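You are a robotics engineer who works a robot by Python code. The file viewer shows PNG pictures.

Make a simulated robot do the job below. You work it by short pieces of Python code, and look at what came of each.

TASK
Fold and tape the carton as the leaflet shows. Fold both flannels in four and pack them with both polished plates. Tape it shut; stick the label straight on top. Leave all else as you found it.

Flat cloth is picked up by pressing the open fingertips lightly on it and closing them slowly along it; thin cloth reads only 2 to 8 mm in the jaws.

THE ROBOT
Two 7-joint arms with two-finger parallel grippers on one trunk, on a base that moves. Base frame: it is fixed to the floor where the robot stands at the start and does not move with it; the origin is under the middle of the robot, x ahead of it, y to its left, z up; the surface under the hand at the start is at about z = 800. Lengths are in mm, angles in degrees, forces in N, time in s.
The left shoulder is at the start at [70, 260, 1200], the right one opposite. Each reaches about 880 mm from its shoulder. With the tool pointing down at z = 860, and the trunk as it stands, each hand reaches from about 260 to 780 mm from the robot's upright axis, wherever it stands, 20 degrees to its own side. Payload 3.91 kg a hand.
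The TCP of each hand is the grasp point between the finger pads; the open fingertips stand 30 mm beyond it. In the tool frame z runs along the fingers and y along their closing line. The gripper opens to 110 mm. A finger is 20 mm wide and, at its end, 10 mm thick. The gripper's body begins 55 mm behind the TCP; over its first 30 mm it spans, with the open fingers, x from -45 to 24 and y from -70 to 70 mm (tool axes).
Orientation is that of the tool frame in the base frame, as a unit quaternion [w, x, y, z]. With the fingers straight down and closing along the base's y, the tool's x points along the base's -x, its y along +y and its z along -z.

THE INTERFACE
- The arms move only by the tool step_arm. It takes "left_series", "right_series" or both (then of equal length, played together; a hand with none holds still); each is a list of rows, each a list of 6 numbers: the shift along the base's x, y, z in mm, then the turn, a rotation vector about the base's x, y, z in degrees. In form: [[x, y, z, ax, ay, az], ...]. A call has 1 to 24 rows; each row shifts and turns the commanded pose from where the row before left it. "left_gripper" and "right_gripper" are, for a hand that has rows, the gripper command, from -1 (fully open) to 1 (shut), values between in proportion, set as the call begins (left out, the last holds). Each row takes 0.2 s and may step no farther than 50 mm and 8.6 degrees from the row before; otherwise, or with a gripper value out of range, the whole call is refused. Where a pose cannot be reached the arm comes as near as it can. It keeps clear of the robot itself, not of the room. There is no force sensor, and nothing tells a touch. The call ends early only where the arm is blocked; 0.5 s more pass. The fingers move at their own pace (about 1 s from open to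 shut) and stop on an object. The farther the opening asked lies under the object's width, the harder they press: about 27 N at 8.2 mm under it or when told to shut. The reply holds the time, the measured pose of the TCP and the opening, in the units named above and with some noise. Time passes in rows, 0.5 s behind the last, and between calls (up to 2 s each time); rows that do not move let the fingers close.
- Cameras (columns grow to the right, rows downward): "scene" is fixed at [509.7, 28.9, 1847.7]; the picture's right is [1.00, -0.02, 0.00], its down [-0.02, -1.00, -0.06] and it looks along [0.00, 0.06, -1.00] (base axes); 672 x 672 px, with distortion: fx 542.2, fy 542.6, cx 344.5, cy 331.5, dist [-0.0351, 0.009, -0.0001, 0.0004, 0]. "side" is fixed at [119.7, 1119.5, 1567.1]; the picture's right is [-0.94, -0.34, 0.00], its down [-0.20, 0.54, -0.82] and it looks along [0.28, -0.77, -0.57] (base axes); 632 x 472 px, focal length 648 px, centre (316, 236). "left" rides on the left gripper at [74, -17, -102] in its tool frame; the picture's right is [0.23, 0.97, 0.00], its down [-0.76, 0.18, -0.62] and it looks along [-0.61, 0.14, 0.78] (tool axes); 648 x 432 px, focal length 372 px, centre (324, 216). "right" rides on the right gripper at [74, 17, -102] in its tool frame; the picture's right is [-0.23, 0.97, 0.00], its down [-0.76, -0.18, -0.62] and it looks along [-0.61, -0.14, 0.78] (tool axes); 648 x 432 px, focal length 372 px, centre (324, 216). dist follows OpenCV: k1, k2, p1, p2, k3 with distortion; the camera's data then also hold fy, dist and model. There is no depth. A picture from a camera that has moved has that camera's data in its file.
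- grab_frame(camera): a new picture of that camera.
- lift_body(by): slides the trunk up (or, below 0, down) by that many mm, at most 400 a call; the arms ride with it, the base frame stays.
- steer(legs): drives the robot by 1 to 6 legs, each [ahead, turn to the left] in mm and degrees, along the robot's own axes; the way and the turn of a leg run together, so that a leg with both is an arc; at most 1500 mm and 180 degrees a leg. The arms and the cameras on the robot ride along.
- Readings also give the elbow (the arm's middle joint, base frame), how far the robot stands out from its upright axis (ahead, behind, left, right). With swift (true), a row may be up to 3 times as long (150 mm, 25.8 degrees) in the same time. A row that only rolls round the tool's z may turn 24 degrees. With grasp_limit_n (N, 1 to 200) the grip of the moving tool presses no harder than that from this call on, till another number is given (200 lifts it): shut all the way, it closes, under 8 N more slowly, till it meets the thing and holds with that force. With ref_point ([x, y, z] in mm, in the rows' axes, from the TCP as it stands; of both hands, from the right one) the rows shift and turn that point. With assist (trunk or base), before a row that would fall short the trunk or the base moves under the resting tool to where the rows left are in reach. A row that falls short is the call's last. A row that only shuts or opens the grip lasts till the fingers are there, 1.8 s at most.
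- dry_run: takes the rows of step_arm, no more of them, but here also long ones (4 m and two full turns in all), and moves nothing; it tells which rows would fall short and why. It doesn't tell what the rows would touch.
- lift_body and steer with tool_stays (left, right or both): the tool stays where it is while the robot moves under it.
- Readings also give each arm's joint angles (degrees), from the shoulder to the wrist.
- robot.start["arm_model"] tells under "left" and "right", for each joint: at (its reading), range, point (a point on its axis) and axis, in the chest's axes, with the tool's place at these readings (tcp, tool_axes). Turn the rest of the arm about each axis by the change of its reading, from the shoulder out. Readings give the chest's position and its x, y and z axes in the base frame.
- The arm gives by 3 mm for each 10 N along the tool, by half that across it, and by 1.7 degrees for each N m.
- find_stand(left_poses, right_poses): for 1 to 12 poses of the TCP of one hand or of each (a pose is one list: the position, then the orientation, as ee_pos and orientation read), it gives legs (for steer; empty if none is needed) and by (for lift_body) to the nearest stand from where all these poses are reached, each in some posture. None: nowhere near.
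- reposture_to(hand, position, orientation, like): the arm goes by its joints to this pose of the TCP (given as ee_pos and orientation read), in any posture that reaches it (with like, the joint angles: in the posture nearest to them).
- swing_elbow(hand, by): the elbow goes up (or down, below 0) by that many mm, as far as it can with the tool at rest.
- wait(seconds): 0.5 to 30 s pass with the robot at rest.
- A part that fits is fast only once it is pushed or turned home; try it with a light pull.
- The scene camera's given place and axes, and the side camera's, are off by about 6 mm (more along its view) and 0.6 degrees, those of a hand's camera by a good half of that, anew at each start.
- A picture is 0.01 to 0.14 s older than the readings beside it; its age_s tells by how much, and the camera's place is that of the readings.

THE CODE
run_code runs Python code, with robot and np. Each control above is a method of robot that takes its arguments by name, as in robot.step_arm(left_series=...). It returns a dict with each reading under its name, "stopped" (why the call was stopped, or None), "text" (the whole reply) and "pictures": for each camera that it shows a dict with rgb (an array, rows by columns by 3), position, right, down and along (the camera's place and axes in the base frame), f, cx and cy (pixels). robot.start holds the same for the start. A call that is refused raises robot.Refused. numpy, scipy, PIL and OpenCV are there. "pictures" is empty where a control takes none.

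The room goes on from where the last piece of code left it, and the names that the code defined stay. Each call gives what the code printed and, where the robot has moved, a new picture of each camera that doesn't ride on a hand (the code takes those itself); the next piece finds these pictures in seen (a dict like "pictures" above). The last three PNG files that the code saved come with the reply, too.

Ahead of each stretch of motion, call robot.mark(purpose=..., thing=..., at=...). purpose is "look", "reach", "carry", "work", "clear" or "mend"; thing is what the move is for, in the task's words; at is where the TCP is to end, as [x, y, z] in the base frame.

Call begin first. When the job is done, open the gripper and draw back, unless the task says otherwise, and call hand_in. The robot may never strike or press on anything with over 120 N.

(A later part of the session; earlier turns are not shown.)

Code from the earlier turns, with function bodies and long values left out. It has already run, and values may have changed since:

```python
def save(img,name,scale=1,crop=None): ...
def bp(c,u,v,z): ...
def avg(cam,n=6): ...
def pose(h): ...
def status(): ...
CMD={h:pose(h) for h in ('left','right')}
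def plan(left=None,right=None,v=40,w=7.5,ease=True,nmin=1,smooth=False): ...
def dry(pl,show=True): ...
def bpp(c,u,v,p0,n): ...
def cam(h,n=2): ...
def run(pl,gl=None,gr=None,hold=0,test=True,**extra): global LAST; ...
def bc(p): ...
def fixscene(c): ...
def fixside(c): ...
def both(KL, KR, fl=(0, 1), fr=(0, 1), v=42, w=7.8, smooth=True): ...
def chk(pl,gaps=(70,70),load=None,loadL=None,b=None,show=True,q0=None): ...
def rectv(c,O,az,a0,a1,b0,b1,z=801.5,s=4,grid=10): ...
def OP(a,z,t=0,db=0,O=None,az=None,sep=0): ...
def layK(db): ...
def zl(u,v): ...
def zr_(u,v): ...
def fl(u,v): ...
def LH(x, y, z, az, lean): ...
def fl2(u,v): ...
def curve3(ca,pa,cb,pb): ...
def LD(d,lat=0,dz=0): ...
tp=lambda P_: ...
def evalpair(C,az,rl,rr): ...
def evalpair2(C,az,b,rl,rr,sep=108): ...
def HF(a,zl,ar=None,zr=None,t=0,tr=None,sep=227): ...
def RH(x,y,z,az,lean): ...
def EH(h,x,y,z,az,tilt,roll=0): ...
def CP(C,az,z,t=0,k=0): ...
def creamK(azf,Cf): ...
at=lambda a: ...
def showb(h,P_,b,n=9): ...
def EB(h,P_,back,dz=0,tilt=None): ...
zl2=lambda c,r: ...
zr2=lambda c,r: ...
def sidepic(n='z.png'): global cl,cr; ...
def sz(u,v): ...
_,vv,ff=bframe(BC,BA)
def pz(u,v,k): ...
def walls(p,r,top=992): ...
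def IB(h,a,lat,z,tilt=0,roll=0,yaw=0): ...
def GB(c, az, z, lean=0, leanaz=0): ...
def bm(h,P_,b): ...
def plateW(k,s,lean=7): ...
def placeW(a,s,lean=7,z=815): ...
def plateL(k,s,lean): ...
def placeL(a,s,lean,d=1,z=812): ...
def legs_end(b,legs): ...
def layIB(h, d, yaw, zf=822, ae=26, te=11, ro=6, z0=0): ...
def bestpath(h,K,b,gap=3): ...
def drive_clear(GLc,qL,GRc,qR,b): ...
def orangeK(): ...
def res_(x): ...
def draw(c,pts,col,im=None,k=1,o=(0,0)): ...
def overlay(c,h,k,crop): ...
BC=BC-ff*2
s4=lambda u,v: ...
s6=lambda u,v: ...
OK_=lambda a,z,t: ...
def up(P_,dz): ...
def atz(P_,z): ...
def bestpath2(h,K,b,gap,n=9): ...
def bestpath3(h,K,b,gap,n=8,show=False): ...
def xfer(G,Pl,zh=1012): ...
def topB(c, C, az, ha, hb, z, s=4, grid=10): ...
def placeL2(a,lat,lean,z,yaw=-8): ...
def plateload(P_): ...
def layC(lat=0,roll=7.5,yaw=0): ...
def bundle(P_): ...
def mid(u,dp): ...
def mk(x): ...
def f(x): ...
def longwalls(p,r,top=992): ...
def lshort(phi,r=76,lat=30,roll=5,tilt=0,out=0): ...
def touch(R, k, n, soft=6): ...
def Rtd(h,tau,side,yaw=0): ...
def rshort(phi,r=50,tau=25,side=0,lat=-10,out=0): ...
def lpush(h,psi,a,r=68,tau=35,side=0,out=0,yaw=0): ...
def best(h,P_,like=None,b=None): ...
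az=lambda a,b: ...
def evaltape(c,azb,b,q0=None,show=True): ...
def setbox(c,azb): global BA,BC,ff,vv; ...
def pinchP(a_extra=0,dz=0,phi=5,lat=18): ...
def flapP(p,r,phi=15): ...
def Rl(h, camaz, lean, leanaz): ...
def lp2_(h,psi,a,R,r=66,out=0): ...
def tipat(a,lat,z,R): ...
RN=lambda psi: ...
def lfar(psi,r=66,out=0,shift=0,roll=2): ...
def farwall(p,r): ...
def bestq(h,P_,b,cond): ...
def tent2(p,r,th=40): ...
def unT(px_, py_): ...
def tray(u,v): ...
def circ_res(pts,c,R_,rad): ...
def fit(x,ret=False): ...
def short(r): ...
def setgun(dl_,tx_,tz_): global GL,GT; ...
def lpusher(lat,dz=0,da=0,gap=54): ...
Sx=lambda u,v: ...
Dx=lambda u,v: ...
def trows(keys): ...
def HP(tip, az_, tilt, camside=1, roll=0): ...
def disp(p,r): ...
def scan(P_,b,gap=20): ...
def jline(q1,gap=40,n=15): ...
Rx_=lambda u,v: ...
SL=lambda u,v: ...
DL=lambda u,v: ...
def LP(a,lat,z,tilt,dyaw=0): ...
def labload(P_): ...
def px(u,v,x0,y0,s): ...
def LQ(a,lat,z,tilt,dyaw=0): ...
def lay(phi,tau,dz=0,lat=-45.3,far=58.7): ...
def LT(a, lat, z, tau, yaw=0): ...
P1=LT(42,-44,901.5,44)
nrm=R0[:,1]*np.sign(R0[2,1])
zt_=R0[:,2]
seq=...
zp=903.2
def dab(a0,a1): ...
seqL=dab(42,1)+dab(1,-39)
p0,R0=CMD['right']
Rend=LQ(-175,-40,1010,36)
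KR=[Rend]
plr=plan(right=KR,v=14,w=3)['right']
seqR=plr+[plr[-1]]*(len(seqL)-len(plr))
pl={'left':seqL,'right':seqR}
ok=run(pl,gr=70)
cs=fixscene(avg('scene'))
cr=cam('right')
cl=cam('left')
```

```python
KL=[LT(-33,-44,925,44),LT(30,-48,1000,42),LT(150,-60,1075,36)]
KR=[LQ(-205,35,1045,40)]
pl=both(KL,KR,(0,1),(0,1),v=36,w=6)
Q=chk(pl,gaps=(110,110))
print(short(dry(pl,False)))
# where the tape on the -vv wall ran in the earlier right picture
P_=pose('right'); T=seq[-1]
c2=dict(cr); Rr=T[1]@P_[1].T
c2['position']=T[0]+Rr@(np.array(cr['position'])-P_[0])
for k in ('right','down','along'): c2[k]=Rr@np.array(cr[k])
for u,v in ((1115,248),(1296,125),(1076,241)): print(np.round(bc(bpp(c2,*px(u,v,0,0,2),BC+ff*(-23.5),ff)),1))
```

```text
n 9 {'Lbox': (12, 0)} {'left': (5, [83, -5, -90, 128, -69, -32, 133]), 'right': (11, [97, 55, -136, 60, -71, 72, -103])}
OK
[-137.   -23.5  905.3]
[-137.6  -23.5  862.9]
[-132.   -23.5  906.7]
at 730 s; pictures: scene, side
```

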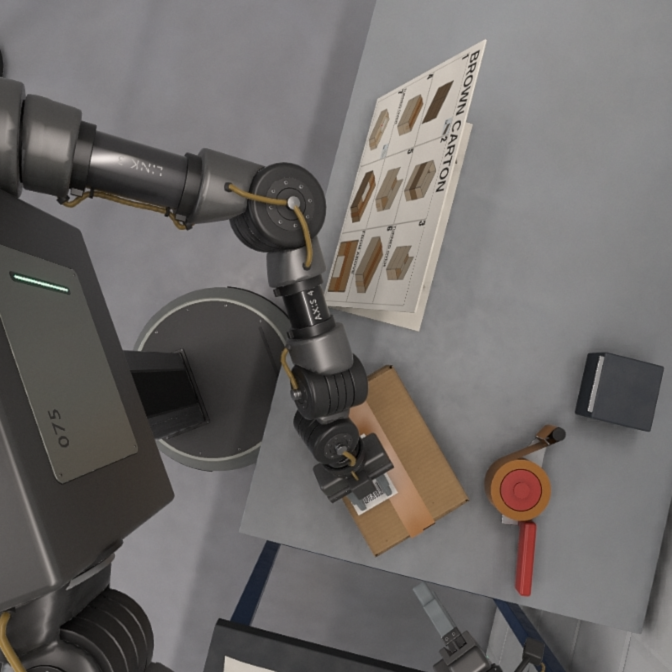

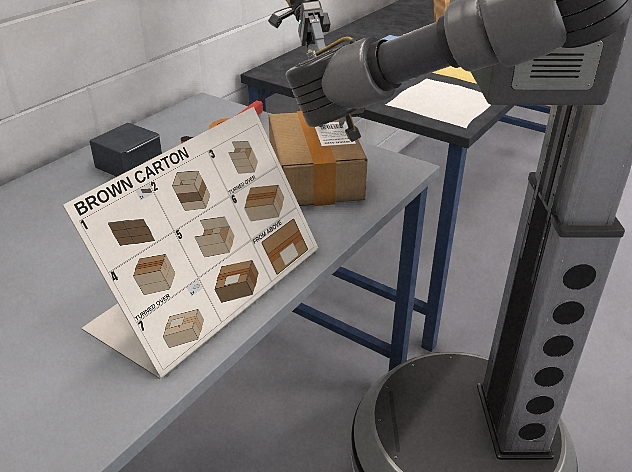

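```python
robot.mark(purpose='clear',thing='label',at=[float(x) for x in KL[-1][0]])
ok=run({h:P[:2] for h,P in pl.items()},gr=110)
print(np.round(bc(pose('left')[0]+30*pose('left')[1][:,2]),1))
if ok: ok=run({h:P[2:] for h,P in pl.items()},gl=110)
status()
cs=fixscene(avg('scene')); sd=fixside(avg('side')); cr=cam('right'); cl=cam('left')
save(cs,'s.png',4,(270,340,500,570)); save(cl,'l.png',2); save(cr,'r.png',2)
```

```text
err {'left': ([0.1, 0.6, 0.0], 0.2, 38.0), 'right': ([-0.0, -0.0, 0.7], 0.2, 109.6)}
left joints allow a turn about the tool's z of: [280.0, -90.0]
right joints allow a turn about the tool's z of: [280.0, -80.0]
[-25.2 -44.4 950.9]
err {'left': ([0.8, 0.4, -0.3], 0.4, 110.0), 'right': ([0.1, 0.0, 0.0], 0.4, 109.6)}
left joints allow a turn about the tool's z of: [300.0, -40.0]
right joints allow a turn about the tool's z of: [280.0, -80.0]
left [ 444.6  -20.  1103.7] z [0.29, -0.51, -0.81] x [-0.39, 0.71, -0.59] gap 110.0 q [85, -5, -92, 128, -66, -32, 133]
right [ 716.2 -315.  1064.2] z [-0.46, 0.62, -0.64] x [0.84, 0.54, -0.07] gap 109.6 q [97, 56, -136, 60, -70, 72, -103]
base [122.9, -7.4, 20.2, 1356.5] t 732.5
at 732 s; pictures: scene, side, s.png, l.png, r.png
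```

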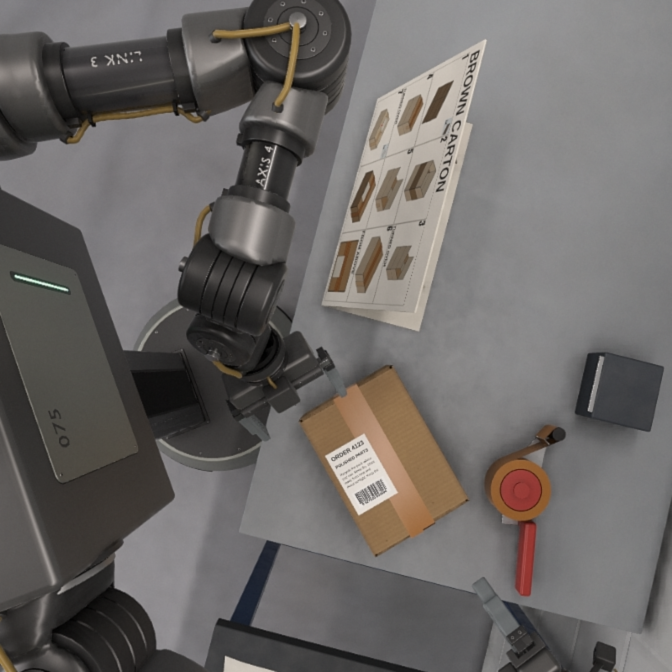

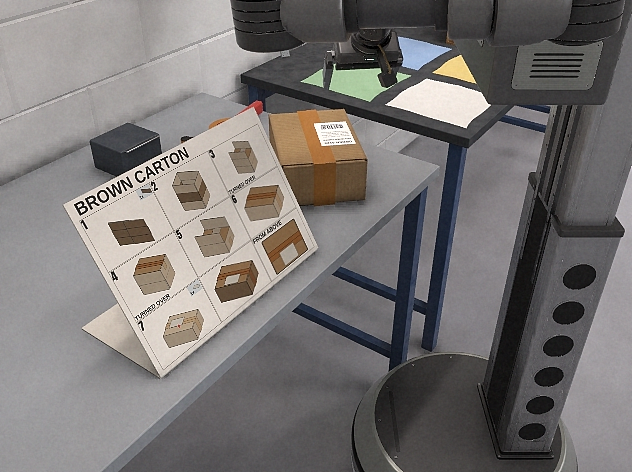

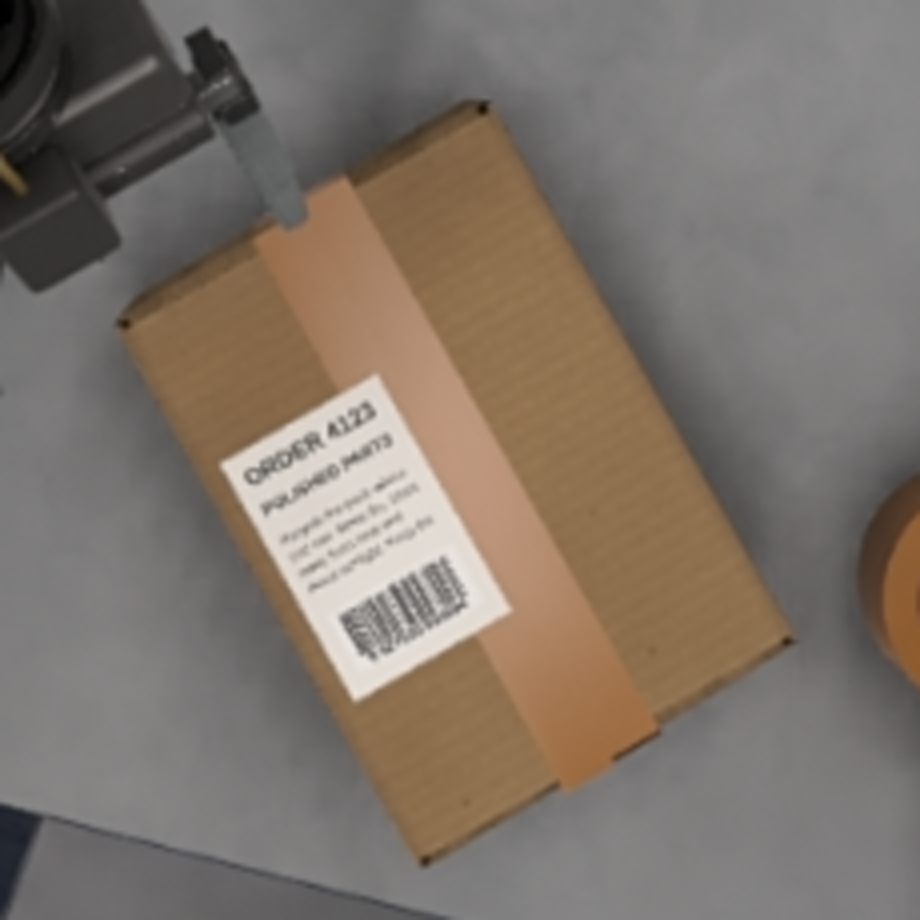

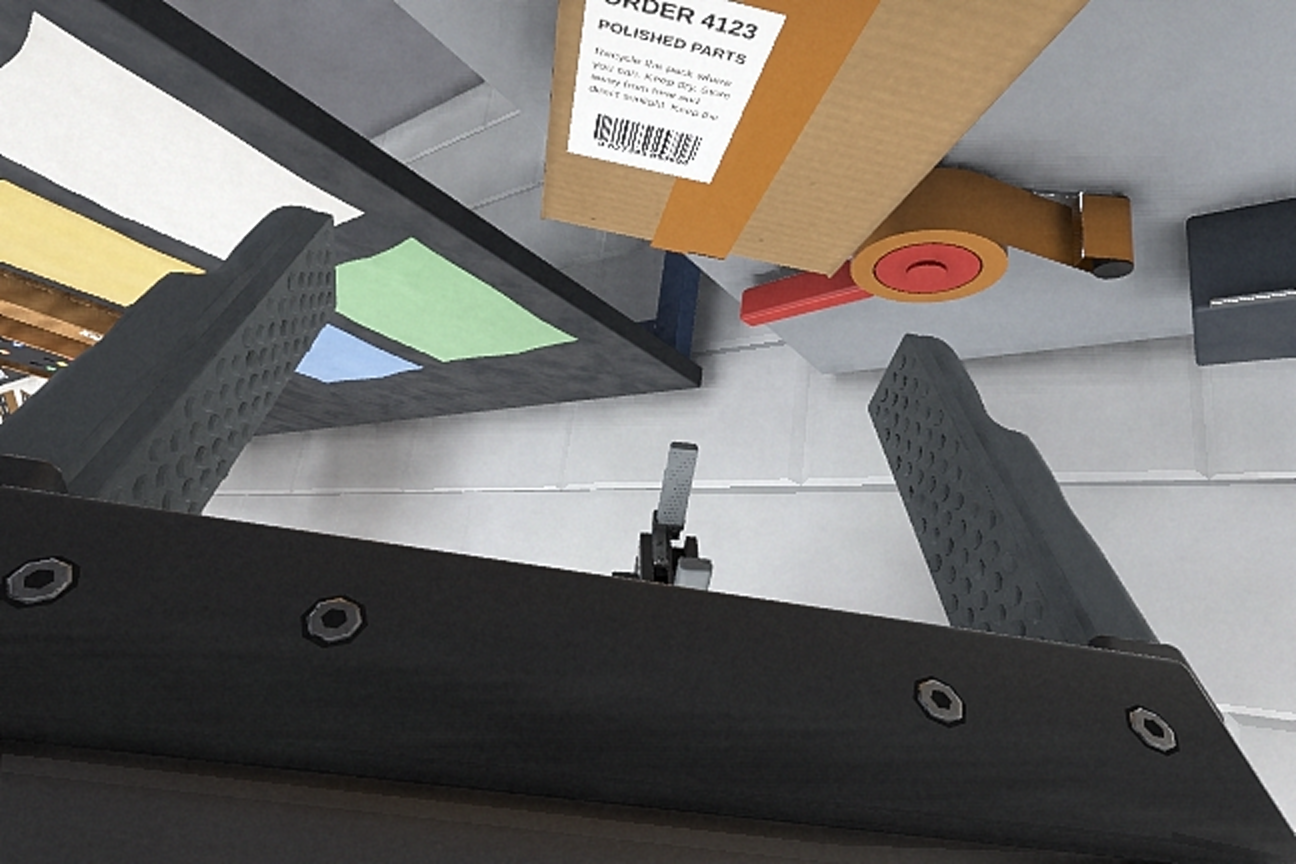

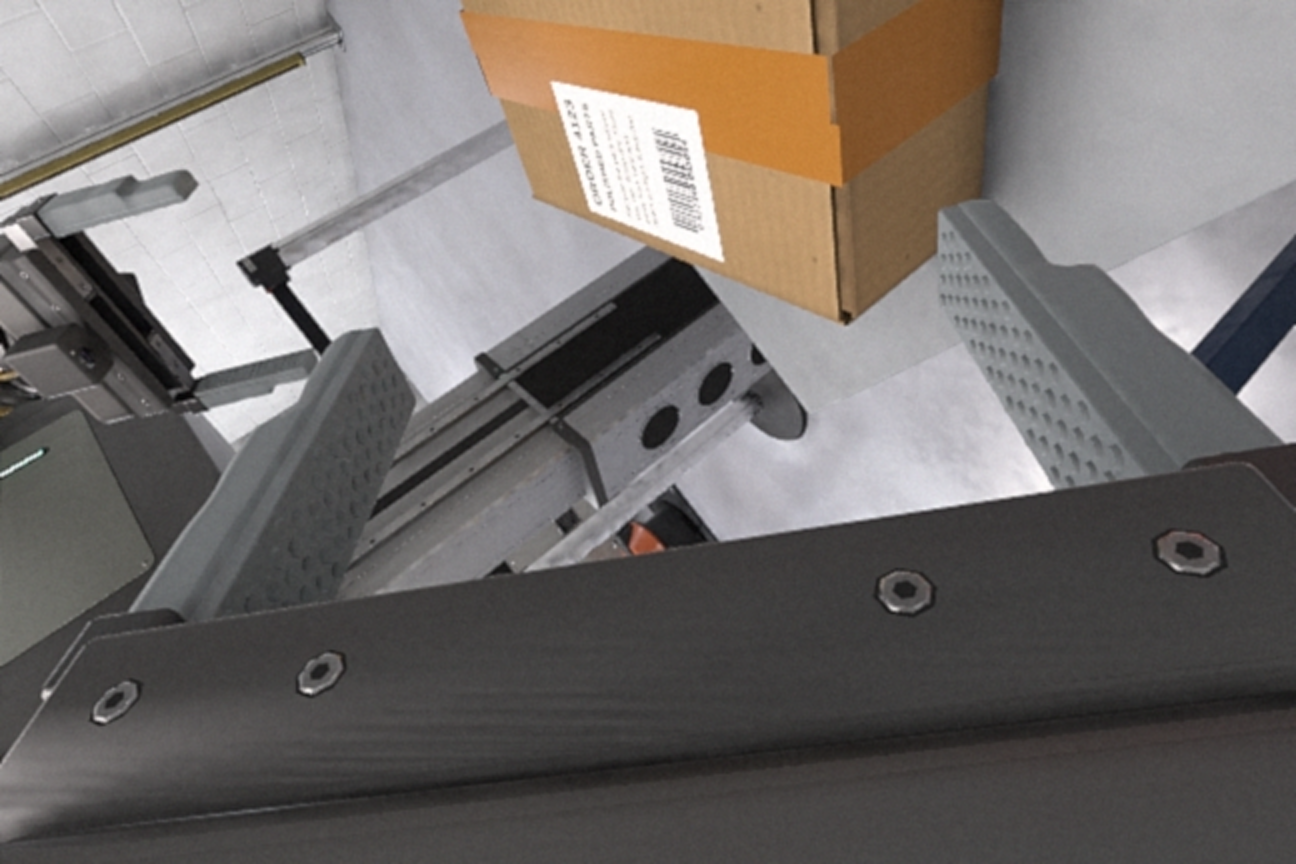

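```python
Lc=np.array([bc(bp(cs,*px(*s_,270,340,4),905)) for s_ in [(220,464),(377,373),(512,610),(356,703)]])
Bc=np.array([bc(bp(cs,*px(*s_,270,340,4),904)) for s_ in [(123,323),(484,105),(791,641),(425,862)]])
print(np.round(Lc,1)); print(np.round(Bc,1))
ang=lambda Q: np.degrees(np.arctan2(*((Q[0]+Q[1]-Q[2]-Q[3])[1::-1])))
print('label',round(ang(Lc),2),'box',round(ang(Bc),2),'centre offset',np.round(Lc.mean(0)-Bc.mean(0),1))
s0=robot.start['pictures']['scene']['rgb']; raw=avg('scene')['rgb']
save(np.hstack([s0,raw]),'cmp.png',1.4)
save(np.hstack([robot.start['pictures']['side']['rgb'],avg('side')['rgb']]),'cmp2.png',1.4)
```

```text
[[ 57.2 -81.  905. ]
 [ 57.5  -4.1 905. ]
 [-57.2  -4.  905. ]
 [-58.3 -80.7 905. ]]
[[ 129.3  -87.7  904. ]
 [ 133.4   92.2  904. ]
 [-127.5   92.   904. ]
 [-130.5  -88.5  904. ]]
label -0.12 box 0.1 centre offset [ -1.3 -44.5   1. ]
at 732 s; pictures: cmp.png, cmp2.png
```

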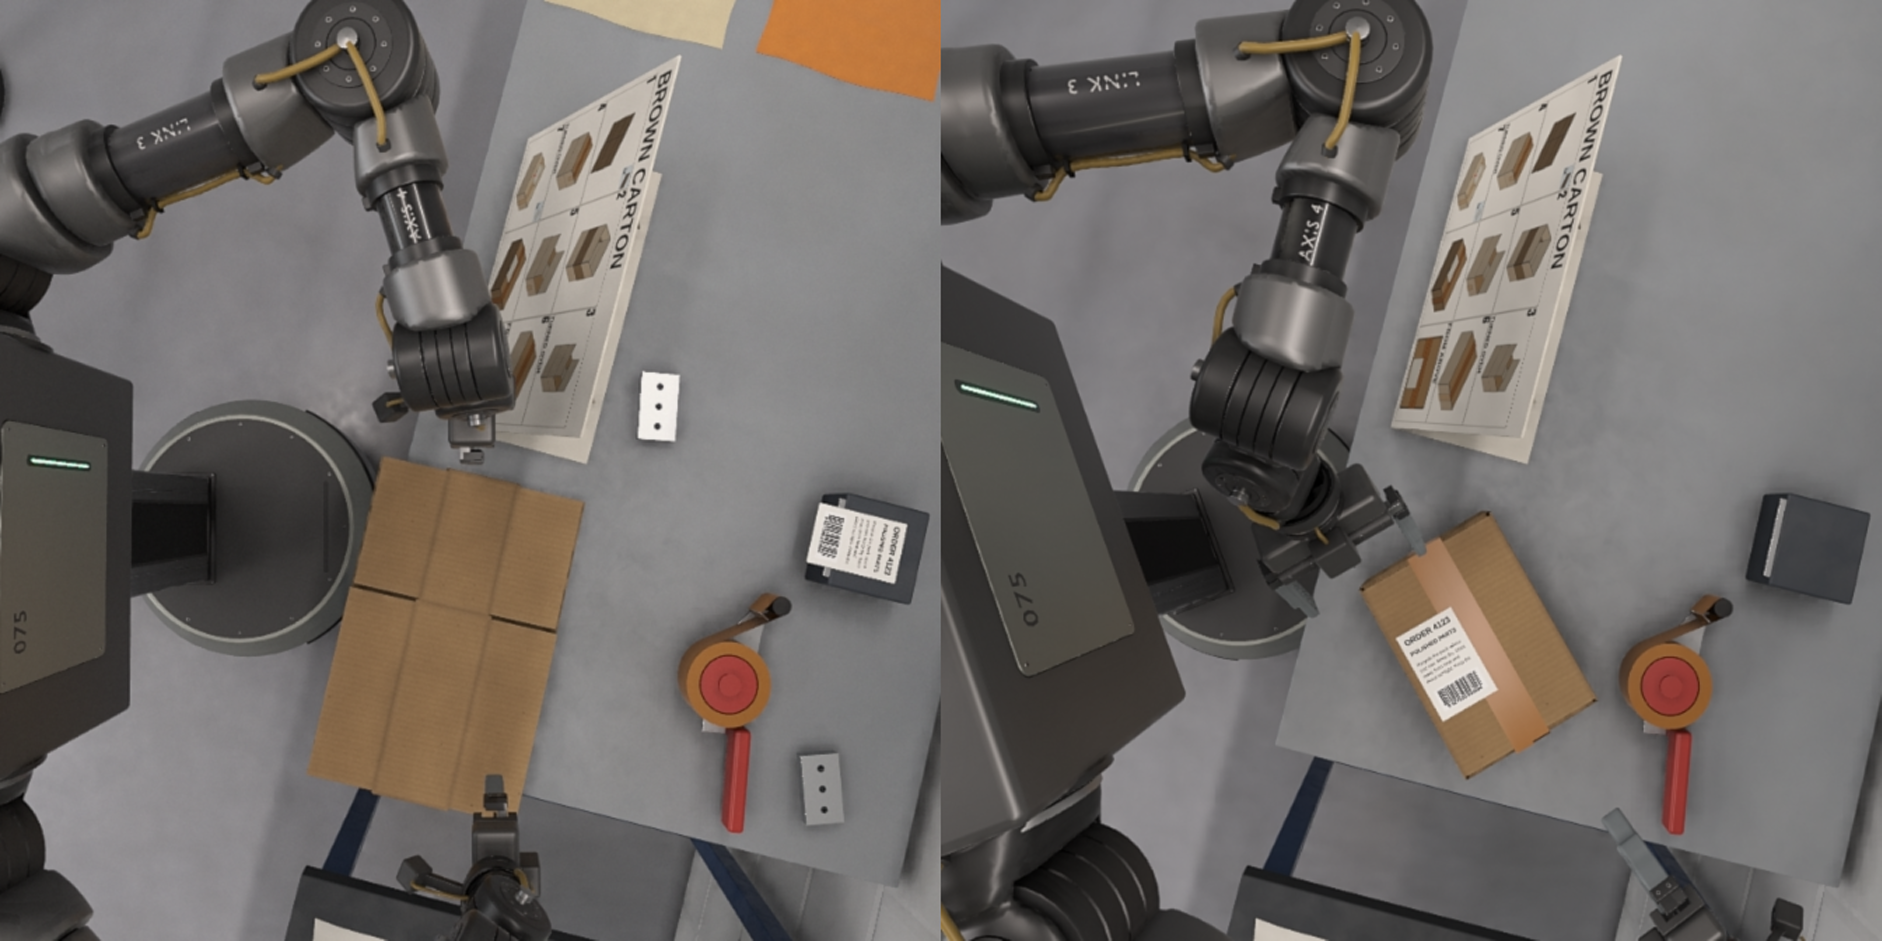

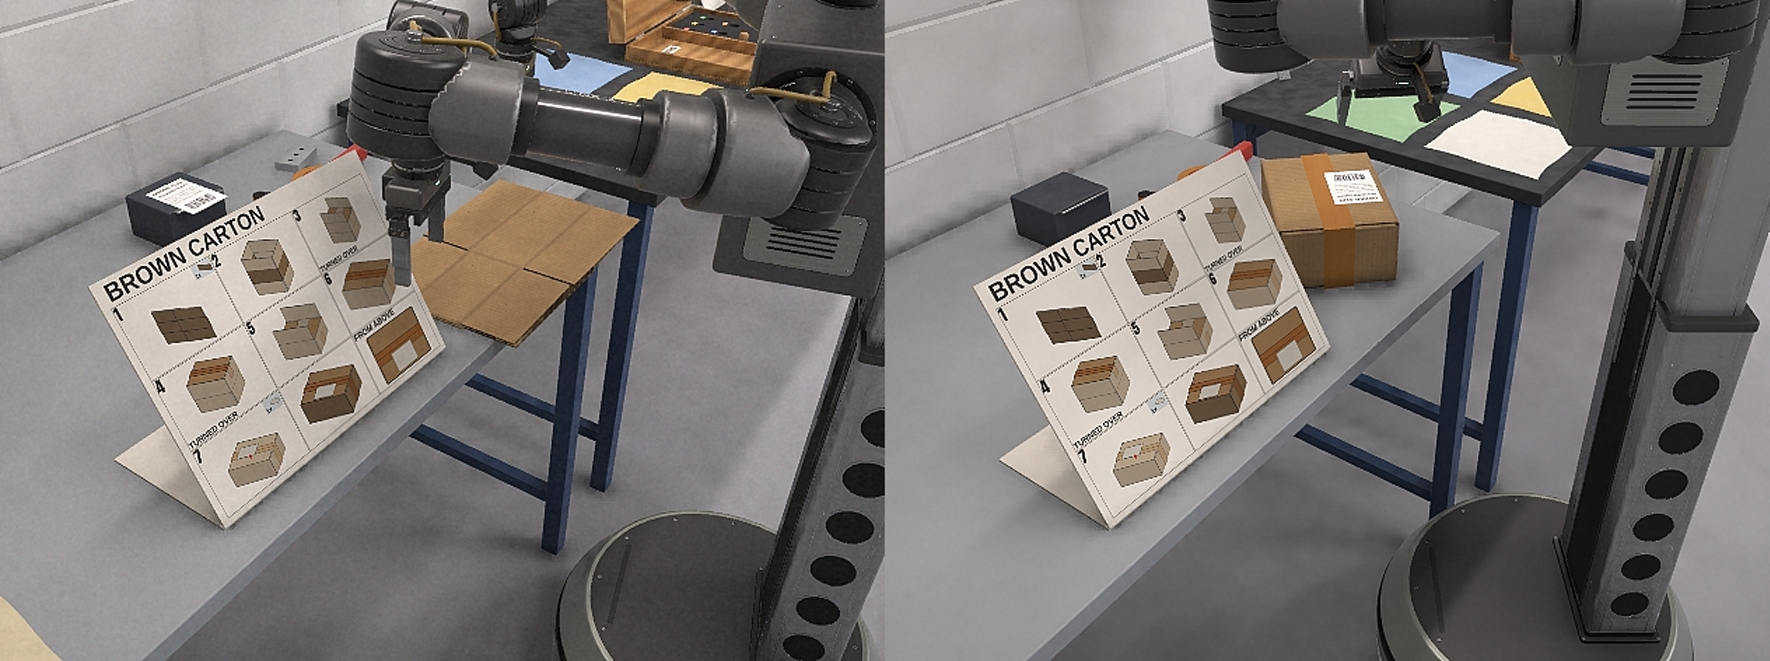

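Request:
hand_in()

```text
Handed in.
```

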